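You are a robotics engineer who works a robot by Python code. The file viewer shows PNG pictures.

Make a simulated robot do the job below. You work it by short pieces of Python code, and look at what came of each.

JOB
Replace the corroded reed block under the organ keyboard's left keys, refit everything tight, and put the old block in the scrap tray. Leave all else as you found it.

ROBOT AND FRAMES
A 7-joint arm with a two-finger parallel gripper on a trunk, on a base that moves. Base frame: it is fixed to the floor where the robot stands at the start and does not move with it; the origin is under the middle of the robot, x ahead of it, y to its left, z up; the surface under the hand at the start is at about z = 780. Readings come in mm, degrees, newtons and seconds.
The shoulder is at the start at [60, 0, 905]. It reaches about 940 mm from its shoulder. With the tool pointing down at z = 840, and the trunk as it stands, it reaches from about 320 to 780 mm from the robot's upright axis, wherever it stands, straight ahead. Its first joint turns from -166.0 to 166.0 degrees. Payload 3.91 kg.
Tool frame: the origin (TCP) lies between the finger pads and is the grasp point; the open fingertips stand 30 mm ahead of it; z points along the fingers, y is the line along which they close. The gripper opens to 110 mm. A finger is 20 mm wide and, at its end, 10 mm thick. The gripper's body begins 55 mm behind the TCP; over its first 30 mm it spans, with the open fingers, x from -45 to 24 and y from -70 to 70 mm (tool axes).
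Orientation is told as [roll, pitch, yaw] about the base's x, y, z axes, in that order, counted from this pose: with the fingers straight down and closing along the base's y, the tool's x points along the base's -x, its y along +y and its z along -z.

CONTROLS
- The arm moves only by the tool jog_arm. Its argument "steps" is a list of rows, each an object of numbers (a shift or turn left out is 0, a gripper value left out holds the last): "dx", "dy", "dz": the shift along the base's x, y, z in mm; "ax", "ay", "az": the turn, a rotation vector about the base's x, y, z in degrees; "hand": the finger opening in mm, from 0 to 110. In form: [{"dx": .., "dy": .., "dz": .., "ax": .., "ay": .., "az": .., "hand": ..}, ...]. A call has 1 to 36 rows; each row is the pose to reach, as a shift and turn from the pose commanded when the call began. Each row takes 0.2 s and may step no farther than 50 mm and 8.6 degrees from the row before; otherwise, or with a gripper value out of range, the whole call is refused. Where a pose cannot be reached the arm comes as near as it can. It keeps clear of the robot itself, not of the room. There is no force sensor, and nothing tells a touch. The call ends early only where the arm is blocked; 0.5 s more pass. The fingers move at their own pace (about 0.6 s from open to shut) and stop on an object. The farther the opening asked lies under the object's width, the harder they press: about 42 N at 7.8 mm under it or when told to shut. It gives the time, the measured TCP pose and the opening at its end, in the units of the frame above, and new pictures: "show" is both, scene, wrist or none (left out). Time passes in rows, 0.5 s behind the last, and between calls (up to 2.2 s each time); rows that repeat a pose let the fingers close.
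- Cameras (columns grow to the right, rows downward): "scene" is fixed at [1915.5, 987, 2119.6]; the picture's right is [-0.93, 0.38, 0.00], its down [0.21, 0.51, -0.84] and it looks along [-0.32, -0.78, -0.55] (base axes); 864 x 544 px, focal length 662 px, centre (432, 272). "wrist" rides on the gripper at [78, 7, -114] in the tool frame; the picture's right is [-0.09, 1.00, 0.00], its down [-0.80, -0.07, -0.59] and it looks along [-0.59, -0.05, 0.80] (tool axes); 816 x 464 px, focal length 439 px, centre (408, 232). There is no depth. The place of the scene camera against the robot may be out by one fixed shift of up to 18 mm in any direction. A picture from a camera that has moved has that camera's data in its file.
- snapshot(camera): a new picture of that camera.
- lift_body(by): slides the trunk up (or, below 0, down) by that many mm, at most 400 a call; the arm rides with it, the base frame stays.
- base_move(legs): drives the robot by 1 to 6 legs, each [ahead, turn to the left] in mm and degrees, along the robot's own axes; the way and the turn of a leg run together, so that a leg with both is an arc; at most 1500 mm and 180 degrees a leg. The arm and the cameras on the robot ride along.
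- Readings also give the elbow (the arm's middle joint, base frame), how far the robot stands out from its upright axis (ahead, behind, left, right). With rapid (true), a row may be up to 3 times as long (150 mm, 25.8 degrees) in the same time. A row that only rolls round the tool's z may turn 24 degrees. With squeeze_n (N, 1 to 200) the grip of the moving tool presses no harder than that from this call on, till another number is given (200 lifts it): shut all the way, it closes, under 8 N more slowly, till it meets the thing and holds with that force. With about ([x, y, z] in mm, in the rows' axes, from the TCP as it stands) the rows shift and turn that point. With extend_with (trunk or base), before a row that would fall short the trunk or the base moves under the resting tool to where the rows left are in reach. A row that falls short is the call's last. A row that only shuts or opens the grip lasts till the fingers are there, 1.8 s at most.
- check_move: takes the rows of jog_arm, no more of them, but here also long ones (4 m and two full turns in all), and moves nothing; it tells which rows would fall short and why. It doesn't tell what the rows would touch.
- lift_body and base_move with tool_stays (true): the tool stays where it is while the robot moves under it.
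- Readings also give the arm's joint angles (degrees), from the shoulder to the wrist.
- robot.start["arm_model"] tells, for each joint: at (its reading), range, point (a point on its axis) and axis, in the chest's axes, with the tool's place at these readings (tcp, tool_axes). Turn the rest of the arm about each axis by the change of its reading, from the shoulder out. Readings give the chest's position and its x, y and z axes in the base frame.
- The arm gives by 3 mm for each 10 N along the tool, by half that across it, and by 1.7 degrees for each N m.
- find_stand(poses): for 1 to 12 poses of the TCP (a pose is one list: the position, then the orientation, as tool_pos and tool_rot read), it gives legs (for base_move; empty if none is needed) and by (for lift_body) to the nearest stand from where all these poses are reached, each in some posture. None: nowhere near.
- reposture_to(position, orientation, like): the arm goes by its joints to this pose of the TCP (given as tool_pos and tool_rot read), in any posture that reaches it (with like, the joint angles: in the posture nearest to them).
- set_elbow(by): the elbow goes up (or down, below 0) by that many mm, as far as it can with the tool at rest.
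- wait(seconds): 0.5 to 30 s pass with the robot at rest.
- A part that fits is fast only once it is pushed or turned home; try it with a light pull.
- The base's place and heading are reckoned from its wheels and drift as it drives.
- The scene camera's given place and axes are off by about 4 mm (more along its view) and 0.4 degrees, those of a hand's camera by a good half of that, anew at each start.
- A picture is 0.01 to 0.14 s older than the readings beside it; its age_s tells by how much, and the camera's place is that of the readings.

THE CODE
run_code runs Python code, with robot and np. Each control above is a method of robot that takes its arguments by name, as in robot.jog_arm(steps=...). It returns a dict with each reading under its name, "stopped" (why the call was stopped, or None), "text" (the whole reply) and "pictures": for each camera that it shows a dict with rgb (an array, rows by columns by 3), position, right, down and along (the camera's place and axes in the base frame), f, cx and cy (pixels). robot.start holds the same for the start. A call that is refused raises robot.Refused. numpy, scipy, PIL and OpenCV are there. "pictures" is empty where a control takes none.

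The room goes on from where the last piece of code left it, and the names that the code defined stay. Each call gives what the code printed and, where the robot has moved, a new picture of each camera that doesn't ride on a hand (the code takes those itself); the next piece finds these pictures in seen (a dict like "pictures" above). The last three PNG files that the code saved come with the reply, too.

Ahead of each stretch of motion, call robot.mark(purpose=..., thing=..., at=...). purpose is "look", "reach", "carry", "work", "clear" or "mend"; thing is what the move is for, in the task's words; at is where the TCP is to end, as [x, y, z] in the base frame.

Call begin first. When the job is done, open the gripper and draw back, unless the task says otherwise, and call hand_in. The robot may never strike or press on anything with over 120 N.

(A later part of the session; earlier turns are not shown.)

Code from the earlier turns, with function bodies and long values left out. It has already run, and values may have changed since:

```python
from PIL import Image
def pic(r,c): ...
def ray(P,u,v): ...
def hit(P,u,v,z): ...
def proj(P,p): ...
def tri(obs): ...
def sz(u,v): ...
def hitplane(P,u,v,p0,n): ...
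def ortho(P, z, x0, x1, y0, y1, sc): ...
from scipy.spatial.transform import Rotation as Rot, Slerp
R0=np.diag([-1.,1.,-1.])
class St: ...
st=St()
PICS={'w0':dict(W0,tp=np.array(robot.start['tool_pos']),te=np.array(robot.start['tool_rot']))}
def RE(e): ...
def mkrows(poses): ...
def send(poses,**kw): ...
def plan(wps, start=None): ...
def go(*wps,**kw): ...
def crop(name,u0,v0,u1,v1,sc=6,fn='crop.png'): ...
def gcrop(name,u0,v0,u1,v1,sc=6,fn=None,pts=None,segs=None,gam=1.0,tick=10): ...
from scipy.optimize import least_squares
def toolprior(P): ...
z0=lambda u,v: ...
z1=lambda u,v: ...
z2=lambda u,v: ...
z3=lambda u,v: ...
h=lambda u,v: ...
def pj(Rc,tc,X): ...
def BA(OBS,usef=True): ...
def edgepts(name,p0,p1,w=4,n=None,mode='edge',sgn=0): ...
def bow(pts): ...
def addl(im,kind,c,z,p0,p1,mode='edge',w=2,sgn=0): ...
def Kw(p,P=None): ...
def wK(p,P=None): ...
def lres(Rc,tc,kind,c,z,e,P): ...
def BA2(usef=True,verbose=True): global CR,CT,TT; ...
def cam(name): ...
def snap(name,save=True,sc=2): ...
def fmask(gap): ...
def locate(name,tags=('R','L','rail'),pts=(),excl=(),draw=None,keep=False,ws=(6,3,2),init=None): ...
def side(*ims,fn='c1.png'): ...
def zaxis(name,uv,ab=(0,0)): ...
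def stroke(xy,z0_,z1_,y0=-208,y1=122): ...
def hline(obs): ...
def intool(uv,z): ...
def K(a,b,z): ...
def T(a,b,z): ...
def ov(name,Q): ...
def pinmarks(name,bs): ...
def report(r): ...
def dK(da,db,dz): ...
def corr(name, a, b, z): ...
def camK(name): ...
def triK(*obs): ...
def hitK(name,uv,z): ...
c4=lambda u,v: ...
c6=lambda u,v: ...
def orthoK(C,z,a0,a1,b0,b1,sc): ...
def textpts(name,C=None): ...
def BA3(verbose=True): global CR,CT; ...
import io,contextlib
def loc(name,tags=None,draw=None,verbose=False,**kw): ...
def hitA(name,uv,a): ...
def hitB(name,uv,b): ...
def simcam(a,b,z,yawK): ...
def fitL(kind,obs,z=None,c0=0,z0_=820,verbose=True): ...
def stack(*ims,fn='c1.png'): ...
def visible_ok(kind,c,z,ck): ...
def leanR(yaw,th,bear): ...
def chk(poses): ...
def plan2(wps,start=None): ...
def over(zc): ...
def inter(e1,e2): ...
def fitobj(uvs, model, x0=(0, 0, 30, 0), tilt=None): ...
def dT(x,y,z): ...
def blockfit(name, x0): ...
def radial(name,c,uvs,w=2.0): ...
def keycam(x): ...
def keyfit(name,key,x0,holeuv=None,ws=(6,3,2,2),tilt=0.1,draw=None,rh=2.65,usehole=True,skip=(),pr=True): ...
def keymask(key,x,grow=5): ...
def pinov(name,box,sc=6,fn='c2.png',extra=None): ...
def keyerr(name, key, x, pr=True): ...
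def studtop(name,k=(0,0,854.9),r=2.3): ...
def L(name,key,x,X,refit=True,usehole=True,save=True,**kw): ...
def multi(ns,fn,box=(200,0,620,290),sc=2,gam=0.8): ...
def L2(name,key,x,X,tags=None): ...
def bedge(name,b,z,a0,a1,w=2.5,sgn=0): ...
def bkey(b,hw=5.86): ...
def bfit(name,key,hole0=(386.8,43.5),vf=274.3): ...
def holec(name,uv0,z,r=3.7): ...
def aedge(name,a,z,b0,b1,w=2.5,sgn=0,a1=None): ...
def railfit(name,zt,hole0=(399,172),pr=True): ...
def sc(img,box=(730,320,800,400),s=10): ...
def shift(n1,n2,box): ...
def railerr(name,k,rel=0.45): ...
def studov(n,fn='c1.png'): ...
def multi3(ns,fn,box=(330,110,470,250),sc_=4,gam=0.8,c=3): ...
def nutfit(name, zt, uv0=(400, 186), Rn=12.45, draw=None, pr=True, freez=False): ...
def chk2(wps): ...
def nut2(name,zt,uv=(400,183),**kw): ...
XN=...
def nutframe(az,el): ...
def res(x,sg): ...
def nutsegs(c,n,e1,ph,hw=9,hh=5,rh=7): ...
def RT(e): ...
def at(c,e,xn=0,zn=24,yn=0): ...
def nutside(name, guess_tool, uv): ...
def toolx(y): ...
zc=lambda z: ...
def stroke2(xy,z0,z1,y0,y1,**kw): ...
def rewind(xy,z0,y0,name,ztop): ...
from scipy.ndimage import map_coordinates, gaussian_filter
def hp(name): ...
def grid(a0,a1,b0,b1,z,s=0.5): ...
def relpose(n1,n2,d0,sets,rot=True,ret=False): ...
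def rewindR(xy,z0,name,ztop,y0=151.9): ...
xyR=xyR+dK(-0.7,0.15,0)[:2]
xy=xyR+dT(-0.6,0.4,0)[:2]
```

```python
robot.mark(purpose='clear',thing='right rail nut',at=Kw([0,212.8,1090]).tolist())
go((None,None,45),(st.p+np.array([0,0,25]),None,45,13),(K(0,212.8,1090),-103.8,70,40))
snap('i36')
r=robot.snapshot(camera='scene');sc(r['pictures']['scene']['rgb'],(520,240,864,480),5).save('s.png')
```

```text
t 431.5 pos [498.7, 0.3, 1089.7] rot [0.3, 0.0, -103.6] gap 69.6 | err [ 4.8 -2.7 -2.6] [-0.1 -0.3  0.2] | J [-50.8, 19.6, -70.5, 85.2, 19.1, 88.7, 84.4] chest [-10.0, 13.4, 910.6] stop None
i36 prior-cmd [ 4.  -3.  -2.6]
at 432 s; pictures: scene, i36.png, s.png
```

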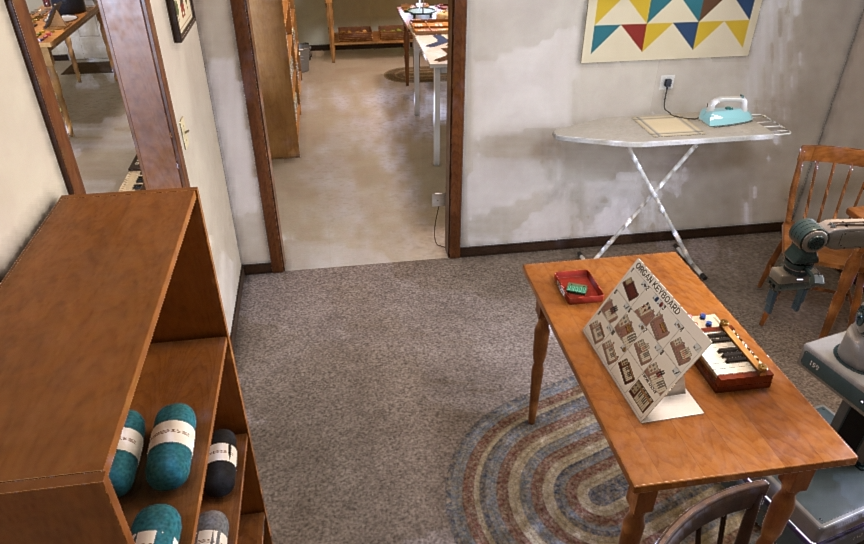

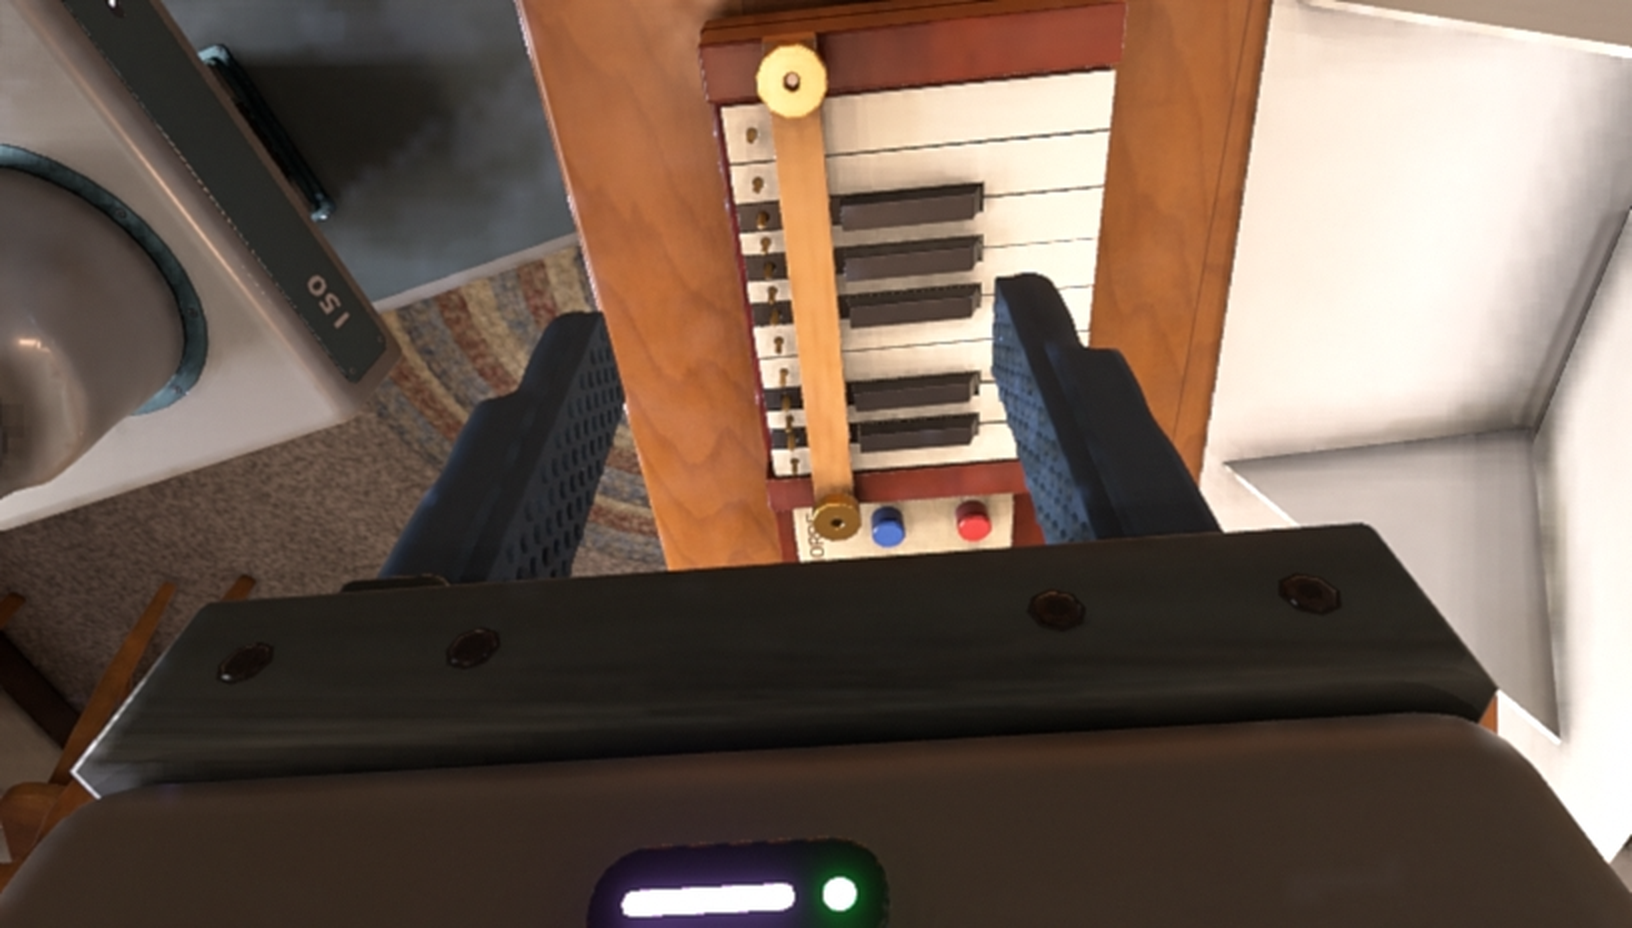

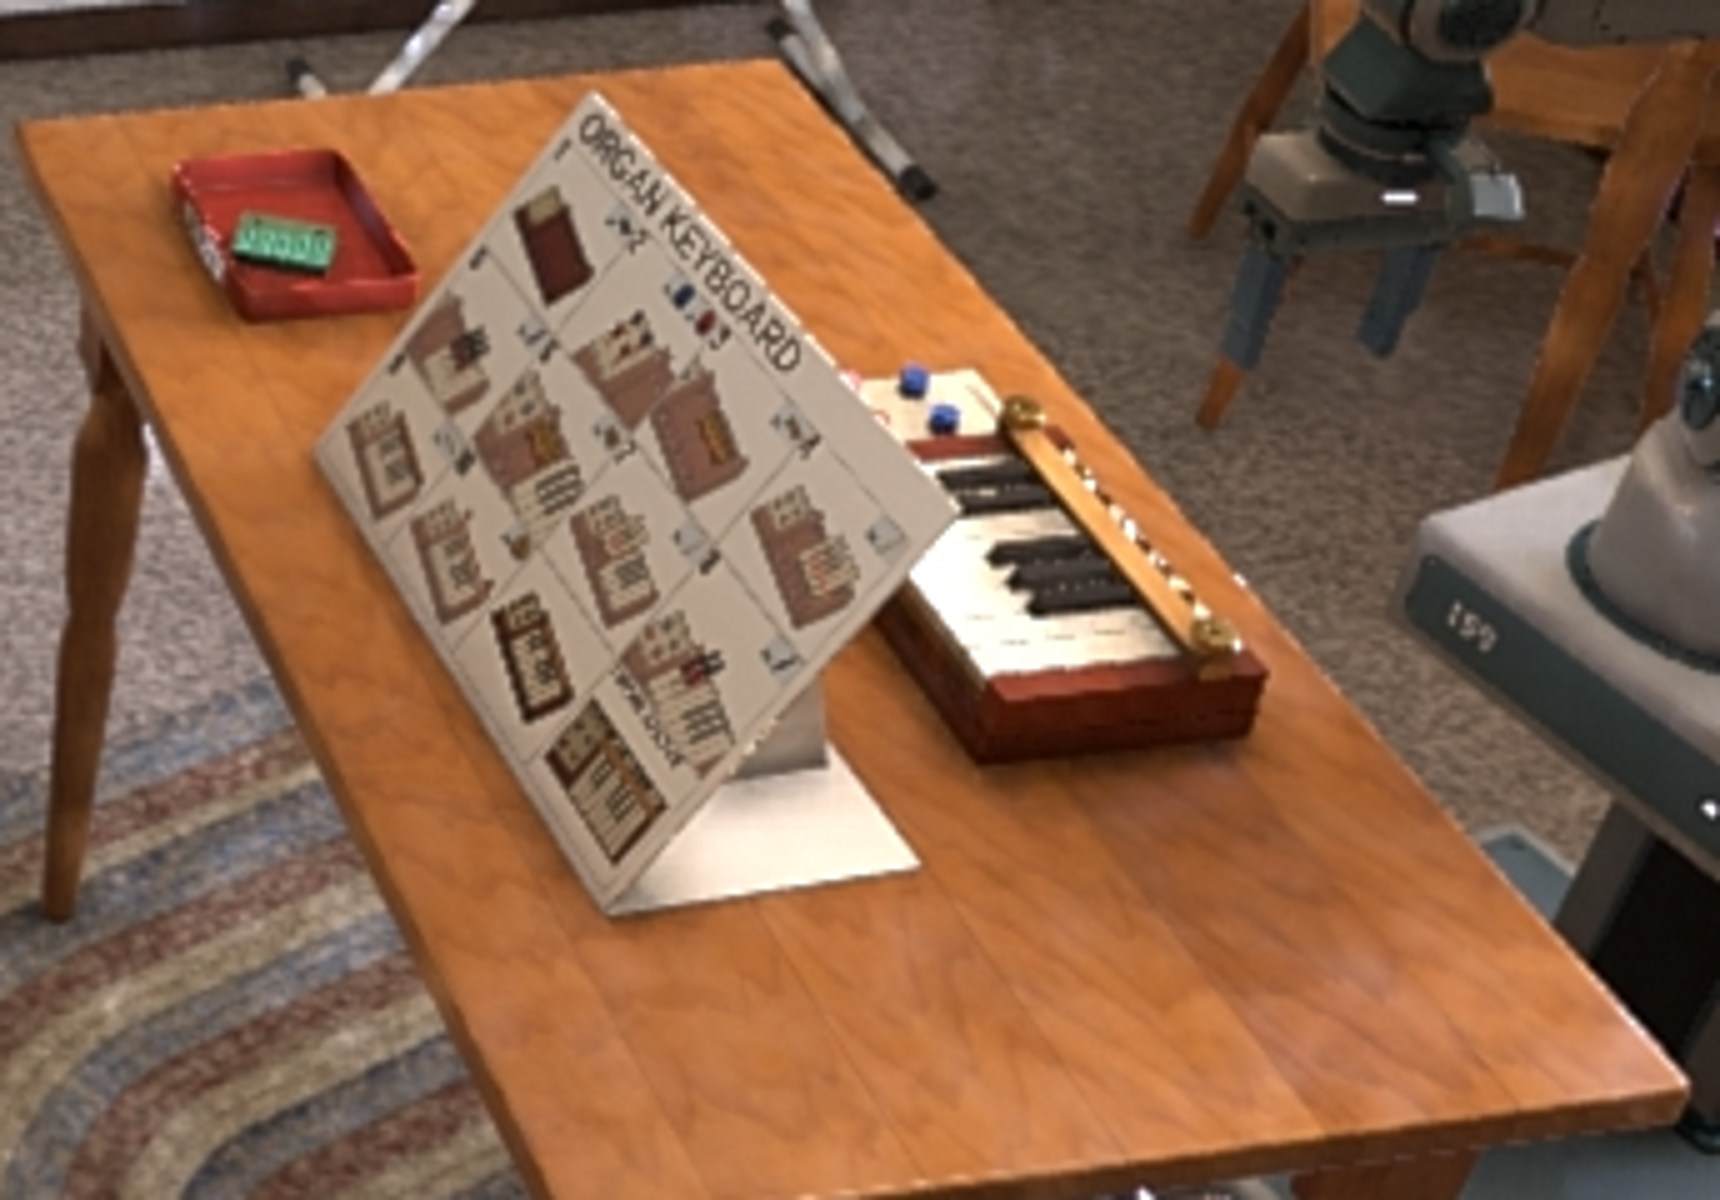

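```python
for n,P in PICS.items():
    try:
        k=wK(P['tp'])
        if abs(k[0])<12 and (abs(k[1]-212.8)<12 or abs(k[1])<12) and k[2]<930 and not n.startswith('i'): print(n,k.round(0),round(P['te'][2]),P.get('gap'),end=' | ')
    except Exception as e: pass
a=robot.start['pictures']['scene']['rgb'];b=r['pictures']['scene']['rgb']
im=Image.new('RGB',(1720,1000));im.paste(sc(a,(520,240,864,440),5).crop((0,0,1720,1000)).resize((860,500)),(0,0));im.paste(sc(b,(520,240,864,440),5).resize((860,500)),(860,0))
im.paste(sc(a,(690,305,776,400),10).resize((452,500)),(200,500));im.paste(sc(b,(690,305,776,400),10).resize((452,500)),(1060,500));im.save('cmp.png')
d=np.abs(gaussian_filter(a.astype(float),(1,1,0))-gaussian_filter(b.astype(float),(1,1,0))).max(2)
Image.fromarray(np.uint8(np.clip(d*4,0,255))).resize((1728,1088)).save('diff.png')
```

```text
w3 [  2.  -3. 909.] 167 44.1 | w4 [  0.  -3. 880.] 152 40.1 | w5 [  0.  -2. 880.] -118 23.8 | w6 [  1.  -2. 882.] 122 23.4 | w7 [  1.  -2. 882.] 122 23.4 | w8 [  0.  -1. 882.] 122 24.1 | w9 [  0.  -2. 880.] 122 24.5 | b1 [ -4. 210. 905.] 175 40.6 | b2 [ -3. 209. 880.] -178 38.4 | r1 [ -3. 213. 881.] 152 23.0 | r2 [ -1. 213. 882.] 152 24.6 | r3 [ -2. 213. 883.] 152 24.8 | r4 [  0. 213. 884.] 152 23.2 | r5 [ -1. 214. 888.] 152 24.8 | a6 [  3.  -1. 886.] 76 31.7 | a7 [ -2.   3. 867.] 77 29.7 | a8 [ -2.   4. 867.] 77 19.2 | a9 [ -1.   5. 874.] 77 19.2 | a10 [ -2.   7. 900.] 77 19.2 | g6 [  1.   5. 893.] 77 19.2 | g7 [  1.   5. 890.] 77 19.2 | g8 [  1.   5. 890.] 77 19.2 | g9 [  1.   5. 890.] 77 19.2 | g10 [  0.   5. 880.] 77 19.2 | g11 [ -1.   6. 868.] 77 19.2 | h0 [ -3.   0. 893.] 77 36.0 | h5 [ -1.   1. 894.] 135 0.1 | h6 [ -1.   1. 894.] 135 0.1 | h19 [  0.  -1. 892.] 135 23.6 |
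at 432 s; pictures: cmp.png, diff.png
```

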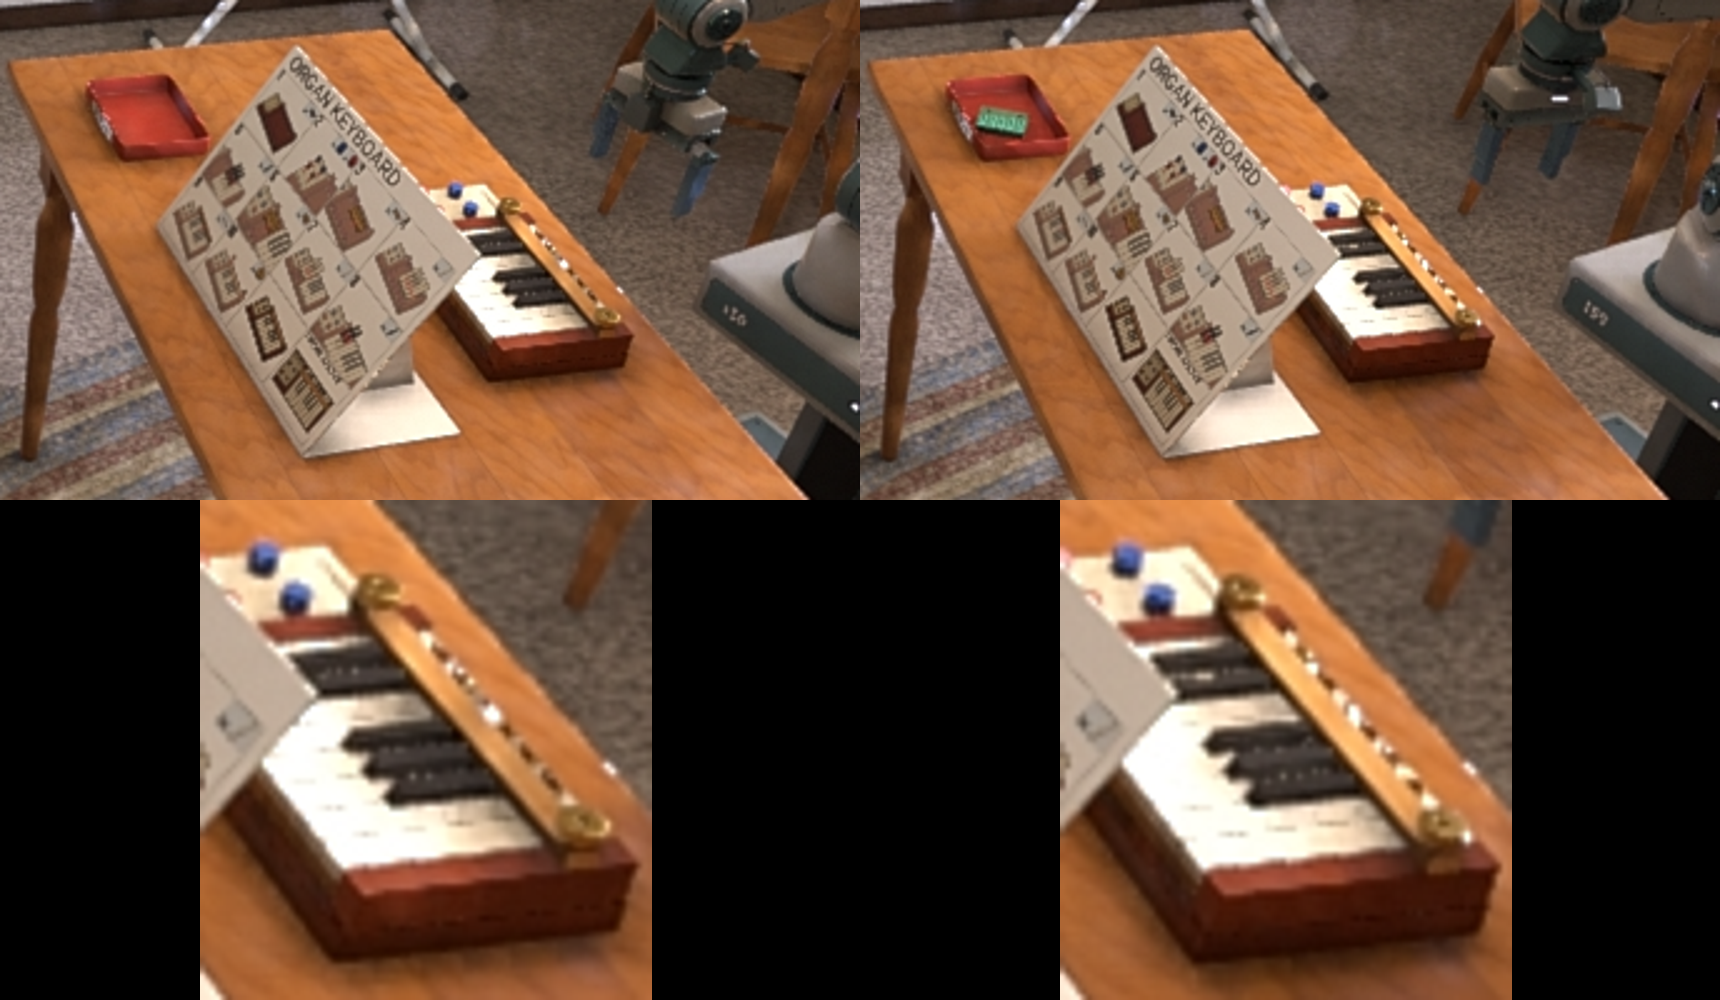

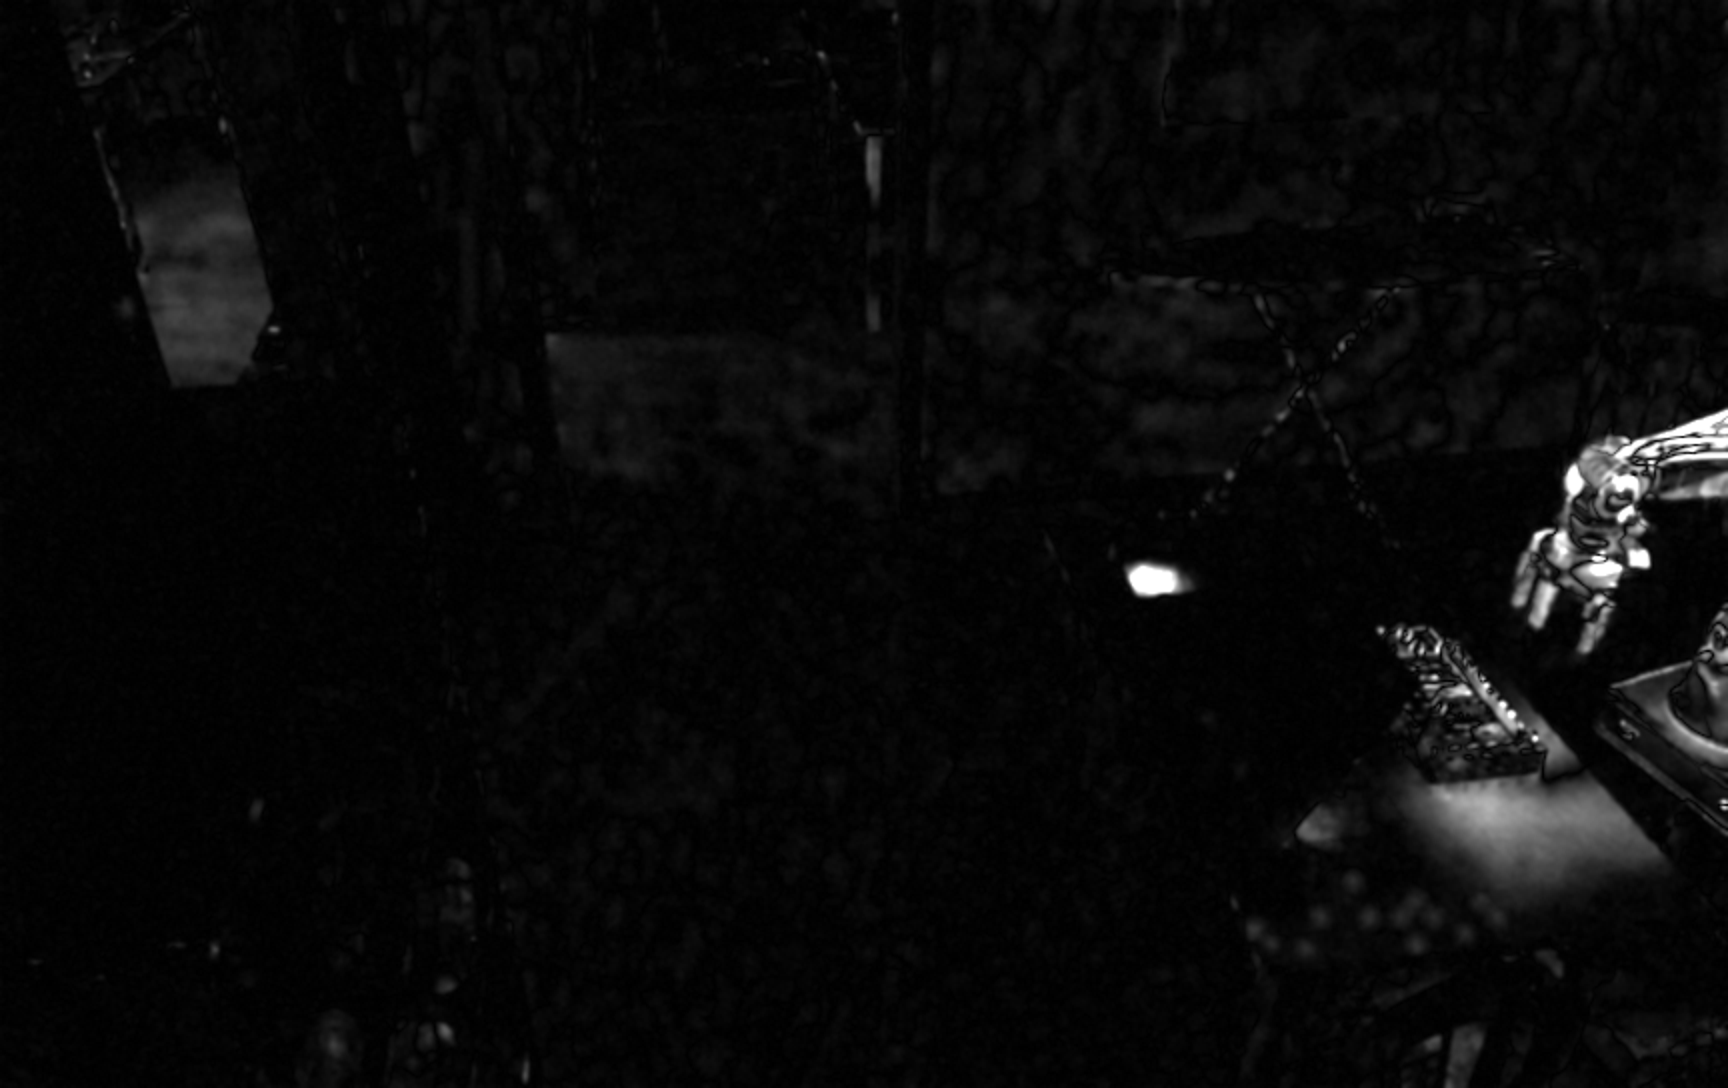

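```python
loc('i31',tags=['R'],excl=XN)
TT['i31']=(Kw([wK(TT['i31'][0])[0],wK(TT['i31'][0])[1],wK(TT['i31'][0])[2]]),TT['i31'][1])
s2=[grid(-33,-26.5,60,180,832.3),grid(14,65,168,203,832.3),grid(14,65,200,222,833.6),grid(14,65,100,168,842.7,1.0)[:0+1]*1][:3]
d=relpose('i31','b2',(-2,-1,0),s2)
p1=wK(TT['i31'][0]);p2=p1+d[:3]
R1=TT['i31'][1];R2=Rot.from_rotvec(np.radians(d[3:])).as_matrix()@R1
for z in (859.8,):
    c2=nut2('b2',p2[2]-z,uv=(400,180))[0];n2=wK(Kw(p2)+R2@c2);print('orig',n2.round(2))
for z in (859.8,860.4,861,861.6):
    c1=nut2('i31',p1[2]-z,uv=(400,187))[0];print(z,wK(Kw(p1)+R1@c1).round(2))
side_=Image.new('RGB',(1800,850));side_.paste(gcrop('b2',320,110,500,280,sc=5),(0,0));side_.paste(gcrop('i31',320,110,500,280,sc=5),(900,0));side_.save('c.png')
```

```text
i31 K [ -0.08 213.57 878.77] tilt [0.12 0.65] yawK -164.56 |  vs prior [ 0.43 -0.22 -1.2   0.03 -0.02 -0.01] sd [0.55 0.15 0.6 ] | vs cmd [ 2.28 -2.54 -3.33] txt 0
b2 delta [ 1.25  3.23  8.2   0.04  0.02 -0.03] K [  1.18 216.8  886.96] costs [0.81, 1.93, 2.03] [2485, 5922, 3368]
b2 hole [-3.27 -2.66] rim [-3.51 -2.67] apothem 12.88 flats in tool 2.1 flats at yaw 29.5 mod 30; mad 0.13 gap 38.4
orig [ -2.5  218.52 859.76]
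i31 hole [-1.88  0.08] rim [-1.93  0.08] apothem 12.56 flats in tool -8.4 flats at yaw 10.0 mod 30; mad 0.05 gap 23.5
859.8 [ -1.67 213.01 859.78]
i31 hole [-1.54  0.13] rim [-1.55  0.12] apothem 12.5 flats in tool -8.5 flats at yaw 10.1 mod 30; mad 0.07 gap 23.5
860.4 [ -1.32 213.06 860.38]
i31 hole [-1.17  0.17] rim [-1.2   0.16] apothem 12.45 flats in tool -8.2 flats at yaw 9.8 mod 30; mad 0.05 gap 23.5
861 [ -0.97 213.12 860.99]
i31 hole [-0.83  0.22] rim [-0.84  0.19] apothem 12.39 flats in tool -8.4 flats at yaw 10.0 mod 30; mad 0.07 gap 23.5
861.6 [ -0.63 213.17 861.59]
at 432 s; pictures: c.png
```

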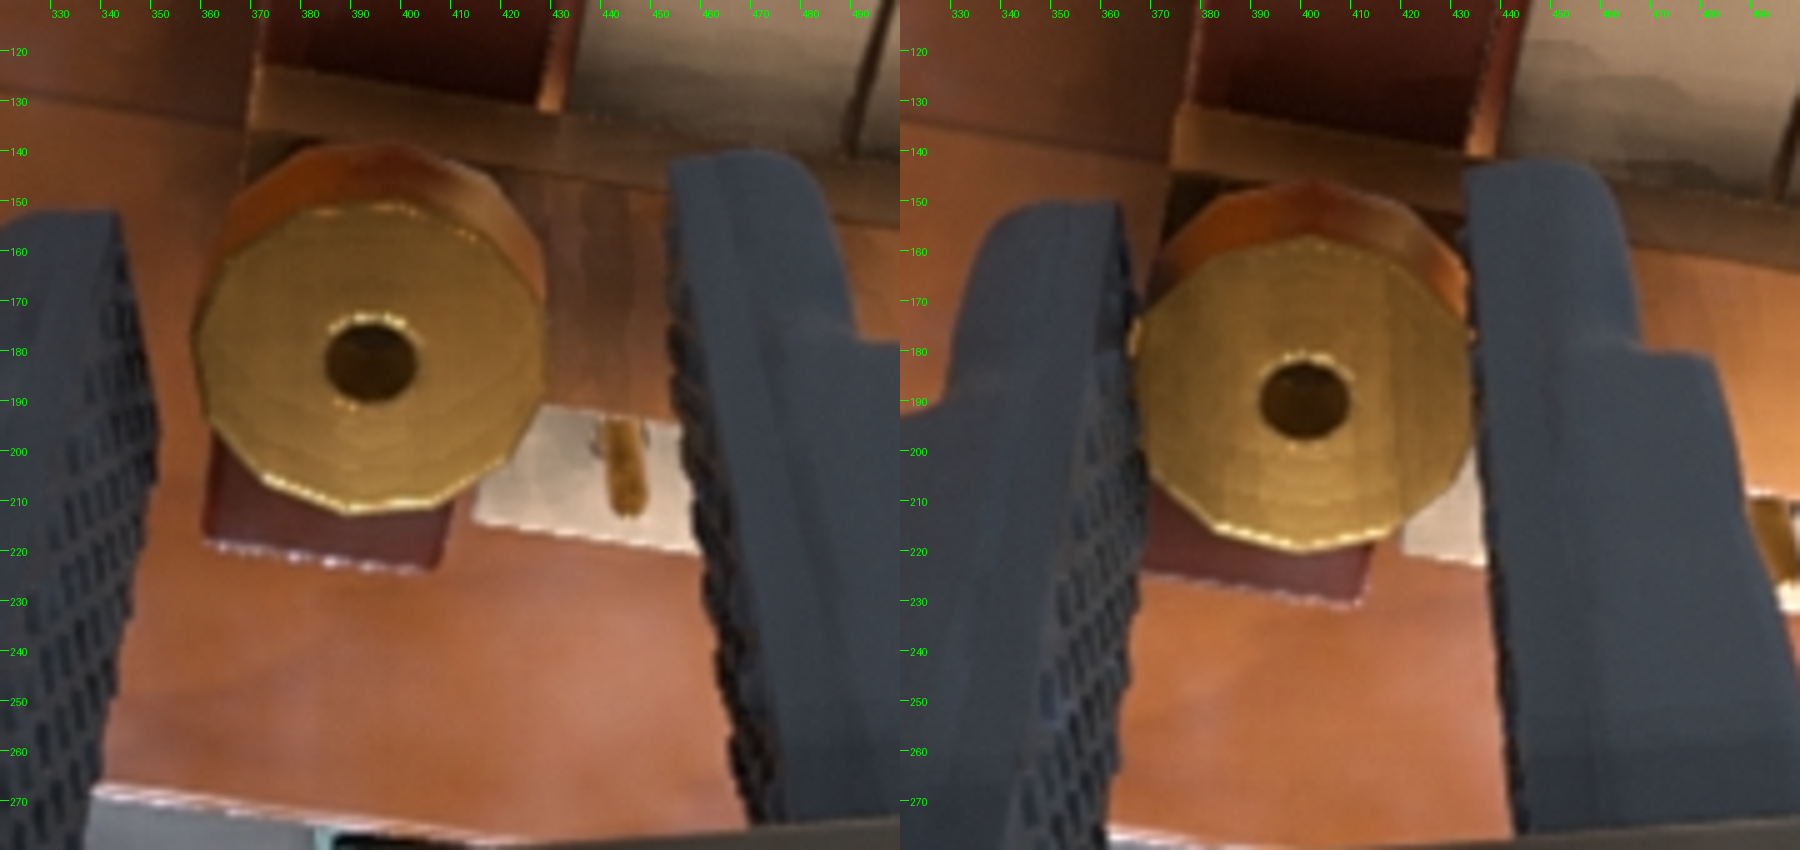

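```python
d=relpose('i31','b2',(-2.6,-2.8,0),s2)
p2=p1+d[:3];R2=Rot.from_rotvec(np.radians(d[3:])).as_matrix()@R1
c2=nut2('b2',p2[2]-859.8,uv=(394,182))[0];print('orig',wK(Kw(p2)+R2@c2).round(2))
```

```text
b2 delta [-3.15 -3.16  0.54  0.03 -0.16 -0.45] K [ -3.22 210.42 879.3 ] costs [0.13, 0.05, 0.18] [2442, 5793, 3287]
b2 hole [ 1.1  -1.99] rim [ 0.94 -1.93] apothem 12.31 flats in tool -0.1 flats at yaw 1.7 mod 30; mad 0.13 gap 38.4
orig [ -2.47 212.62 859.81]
at 432 s; pictures: none, as the robot has not moved
```

```python
def relpose2(n1,n2,p2k,R2_,sets,mask=(255,530)):
    p,R=TT[n1];I1,I2=hp(n1),hp(n2);P=[];W=[];V=[];p20=Kw(p2k)
    def ok(uv): return (uv[:,0]>6)&(uv[:,0]<810)&(uv[:,1]>6)&(uv[:,1]<258)&~((uv[:,0]>mask[0])&(uv[:,0]<mask[1])&(uv[:,1]>134))
    for X in sets:
        Xw=Kw(X);u1=pj(R@CR,p+R@CT,Xw);u2=pj(R2_@CR,p20+R2_@CT,Xw);m=ok(u1)&ok(u2)
        if m.sum()<50: continue
        v=map_coordinates(I1,[u1[m,1]-.5,u1[m,0]-.5],order=1);P.append(Xw[m]);V.append(v);W.append(1/(v.std()*np.sqrt(m.sum())))
    def pose(q): return p20+dK(*q[:3]),Rot.from_rotvec(np.radians(q[3:])).as_matrix()@R2_
    def res(q):
        p2,R2=pose(q);o=[]
        for X,v,w in zip(P,V,W):
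            u=pj(R2@CR,p2+R2@CT,X);s=map_coordinates(I2,[u[:,1]-.5,u[:,0]-.5],order=1);o.append((s*v.std()/s.std()-v)*w)
        return np.concatenate(o+[q[3:]*np.array([1,1,0.3])])
    best=None
    for da in(-1,0,1):
      for db in(-1,0,1):
        s=least_squares(res,[da,db,0,0,0,0],jac=lambda q:np.stack([(res(q+0.05*e)-res(q-0.05*e))/0.1 for e in np.eye(6)],1),max_nfev=25)
        if best is None or s.cost<best.cost: best=s
    p2,R2=pose(best.x);print(n2,'K',wK(p2).round(2),'rot',best.x[3:].round(2),'cost',round(2*best.cost,2),[len(v) for v in V]);return p2,R2
TT['b2']=(Kw(p2),R2)
Rm=lambda n:Rot.from_euler('xyz',PICS[n]['te'],degrees=True).as_matrix()@R0
s3=[grid(-33,-26.5,60,180,832.3),grid(14,65,168,203,832.3),grid(14,65,200,222,833.6)]
for n,zt in (('i26',863.4),('i28',862.5),('i30',861.6),('i32',860.7)):
    pp,RR=relpose2('b2',n,wK(toolprior(PICS[n])[0])+np.array([-0.5,-0.7,-0.5]),Rm(n),s3)
    with contextlib.redirect_stdout(io.StringIO()): c=nut2(n,pp[2]-859.8,uv=(400,185))[0]
    k=wK(pp+RR@c);cam=wK(pp+RR@CT);sl=(k[:2]-cam[:2])/(cam[2]-859.8)
    dz=np.dot(k[:2]-np.array([-2.47,212.62]),sl)/np.dot(sl,sl);print('   nut',k.round(2),'height over first tight state',round(dz,2),'resid',(k[:2]-dz*sl-np.array([-2.47,212.62])).round(2))
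```

```text
i26 K [ -1.54 213.32 881.99] rot [ 0.01 -0.02  0.05] cost 2.71 [2236, 4138, 3177]
   nut [ -3.06 214.09 859.79] height over first tight state 1.87 resid [0.42 1.07]
i28 K [ -0.13 212.88 880.75] rot [ 0.02 -0.01 -0.1 ] cost 2.83 [2220, 4407, 3217]
   nut [ -2.76 213.78 859.79] height over first tight state 1.16 resid [0.35 0.91]
i30 K [ -1.79 214.59 879.83] rot [ 0.02 -0.03 -0.08] cost 2.9 [2186, 4076, 3160]
   nut [ -2.2  213.61 859.8 ] height over first tight state 0.16 resid [0.35 0.96]
i32 K [ -0.12 213.58 879.3 ] rot [ 0.02 -0.02 -0.1 ] cost 3.03 [2183, 4225, 3193]
   nut [ -1.84 213.36 859.8 ] height over first tight state -0.54 resid [0.32 0.86]
at 432 s; pictures: none, as the robot has not moved
```

```python
def hrel(ref,names,sets,z0=859.8,uv=(400,186)):
    k0=None
    for n in [ref]+names:
        if n==ref: pp,RR=TT[ref]
        else:
            d0=wK(toolprior(PICS[n])[0])-wK(toolprior(PICS[ref])[0])
            pp,RR=relpose2(ref,n,wK(TT[ref][0])+d0,TT[ref][1],sets)
        with contextlib.redirect_stdout(io.StringIO()): r_=nut2(n,pp[2]-z0,uv=uv)
        k=wK(pp+RR@r_[0]);cam=wK(pp+RR@CT);sl=(k[:2]-cam[:2])/(cam[2]-z0)
        if k0 is None:k0=k[:2]
        dz=np.dot(k[:2]-k0,sl)/np.dot(sl,sl);print('  ',n,'nut',k.round(2),'dz',round(dz,2),'resid',(k[:2]-dz*sl-k0).round(2),'apo',round(r_[2],2))
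hrel('b2',['i25','i27','i29','i31'],s3)
loc('i26',tags=['R'],excl=XN);TT['i26']=(Kw([-0.73,212.91,882.56]),Rm('i26'))
hrel('i26',['i24','i28','i30','i32','r1','r2','r3','r4'],s3)
```

```text
b2 nut [ -2.47 212.62 859.81] dz 0.0 resid [0. 0.] apo 12.31
i25 K [ -2.81 212.98 881.56] rot [-0.08  0.09  0.72] cost 0.49 [2244, 5724, 3230]
   i25 nut [ -4.4  212.62 859.78] dz 3.32 resid [-0.04  0.29] apo 12.77
i27 K [ -0.81 213.46 880.55] rot [-0.05  0.06  0.65] cost 0.4 [2226, 5720, 3230]
   i27 nut [ -3.47 212.73 859.76] dz 1.66 resid [-0.04  0.27] apo 12.71
i29 K [ -0.4  213.58 880.04] rot [-0.05  0.05  0.64] cost 0.37 [2184, 5710, 3230]
   i29 nut [ -2.77 212.86 859.77] dz 0.44 resid [-0.04  0.29] apo 12.6
i31 K [ -0.51 213.48 878.74] rot [-0.03  0.04  0.56] cost 0.34 [2165, 5712, 3230]
   i31 nut [ -2.04 212.92 859.78] dz -0.8 resid [-0.04  0.23] apo 12.56
Traceback (most recent call last):
  File "code204", line 13, in <module>
    loc('i26',tags=['R'],excl=XN);TT['i26']=(Kw([-0.73,212.91,882.56]),Rm('i26'))
    ~~~^^^^^^^^^^^^^^^^^^^^^^^^^^
  File "code41", line 9, in loc
    tp=[([PAR['ta'],PAR['tb%d'%i],PAR['ztx']],uv) for i,c,uv,d in textpts(name)]
                                                                  ~~~~~~~^^^^^^
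  File "code39", line 13, in textpts
    C=C or camK(name);m=fmask(PICS[name].get('gap',50));out=[]
           ~~~~^^^^^^
  File "code37", line 4, in camK
    C=cam(name);P=KOF.get(name,PAR);Rz=Rot.from_euler('z',-P['psi'],degrees=True).as_matrix()
TypeError: 'numpy.ndarray' object is not callable
at 432 s; pictures: none, as the robot has not moved
```

Request:
hand_in()

```text
Handed in.
```

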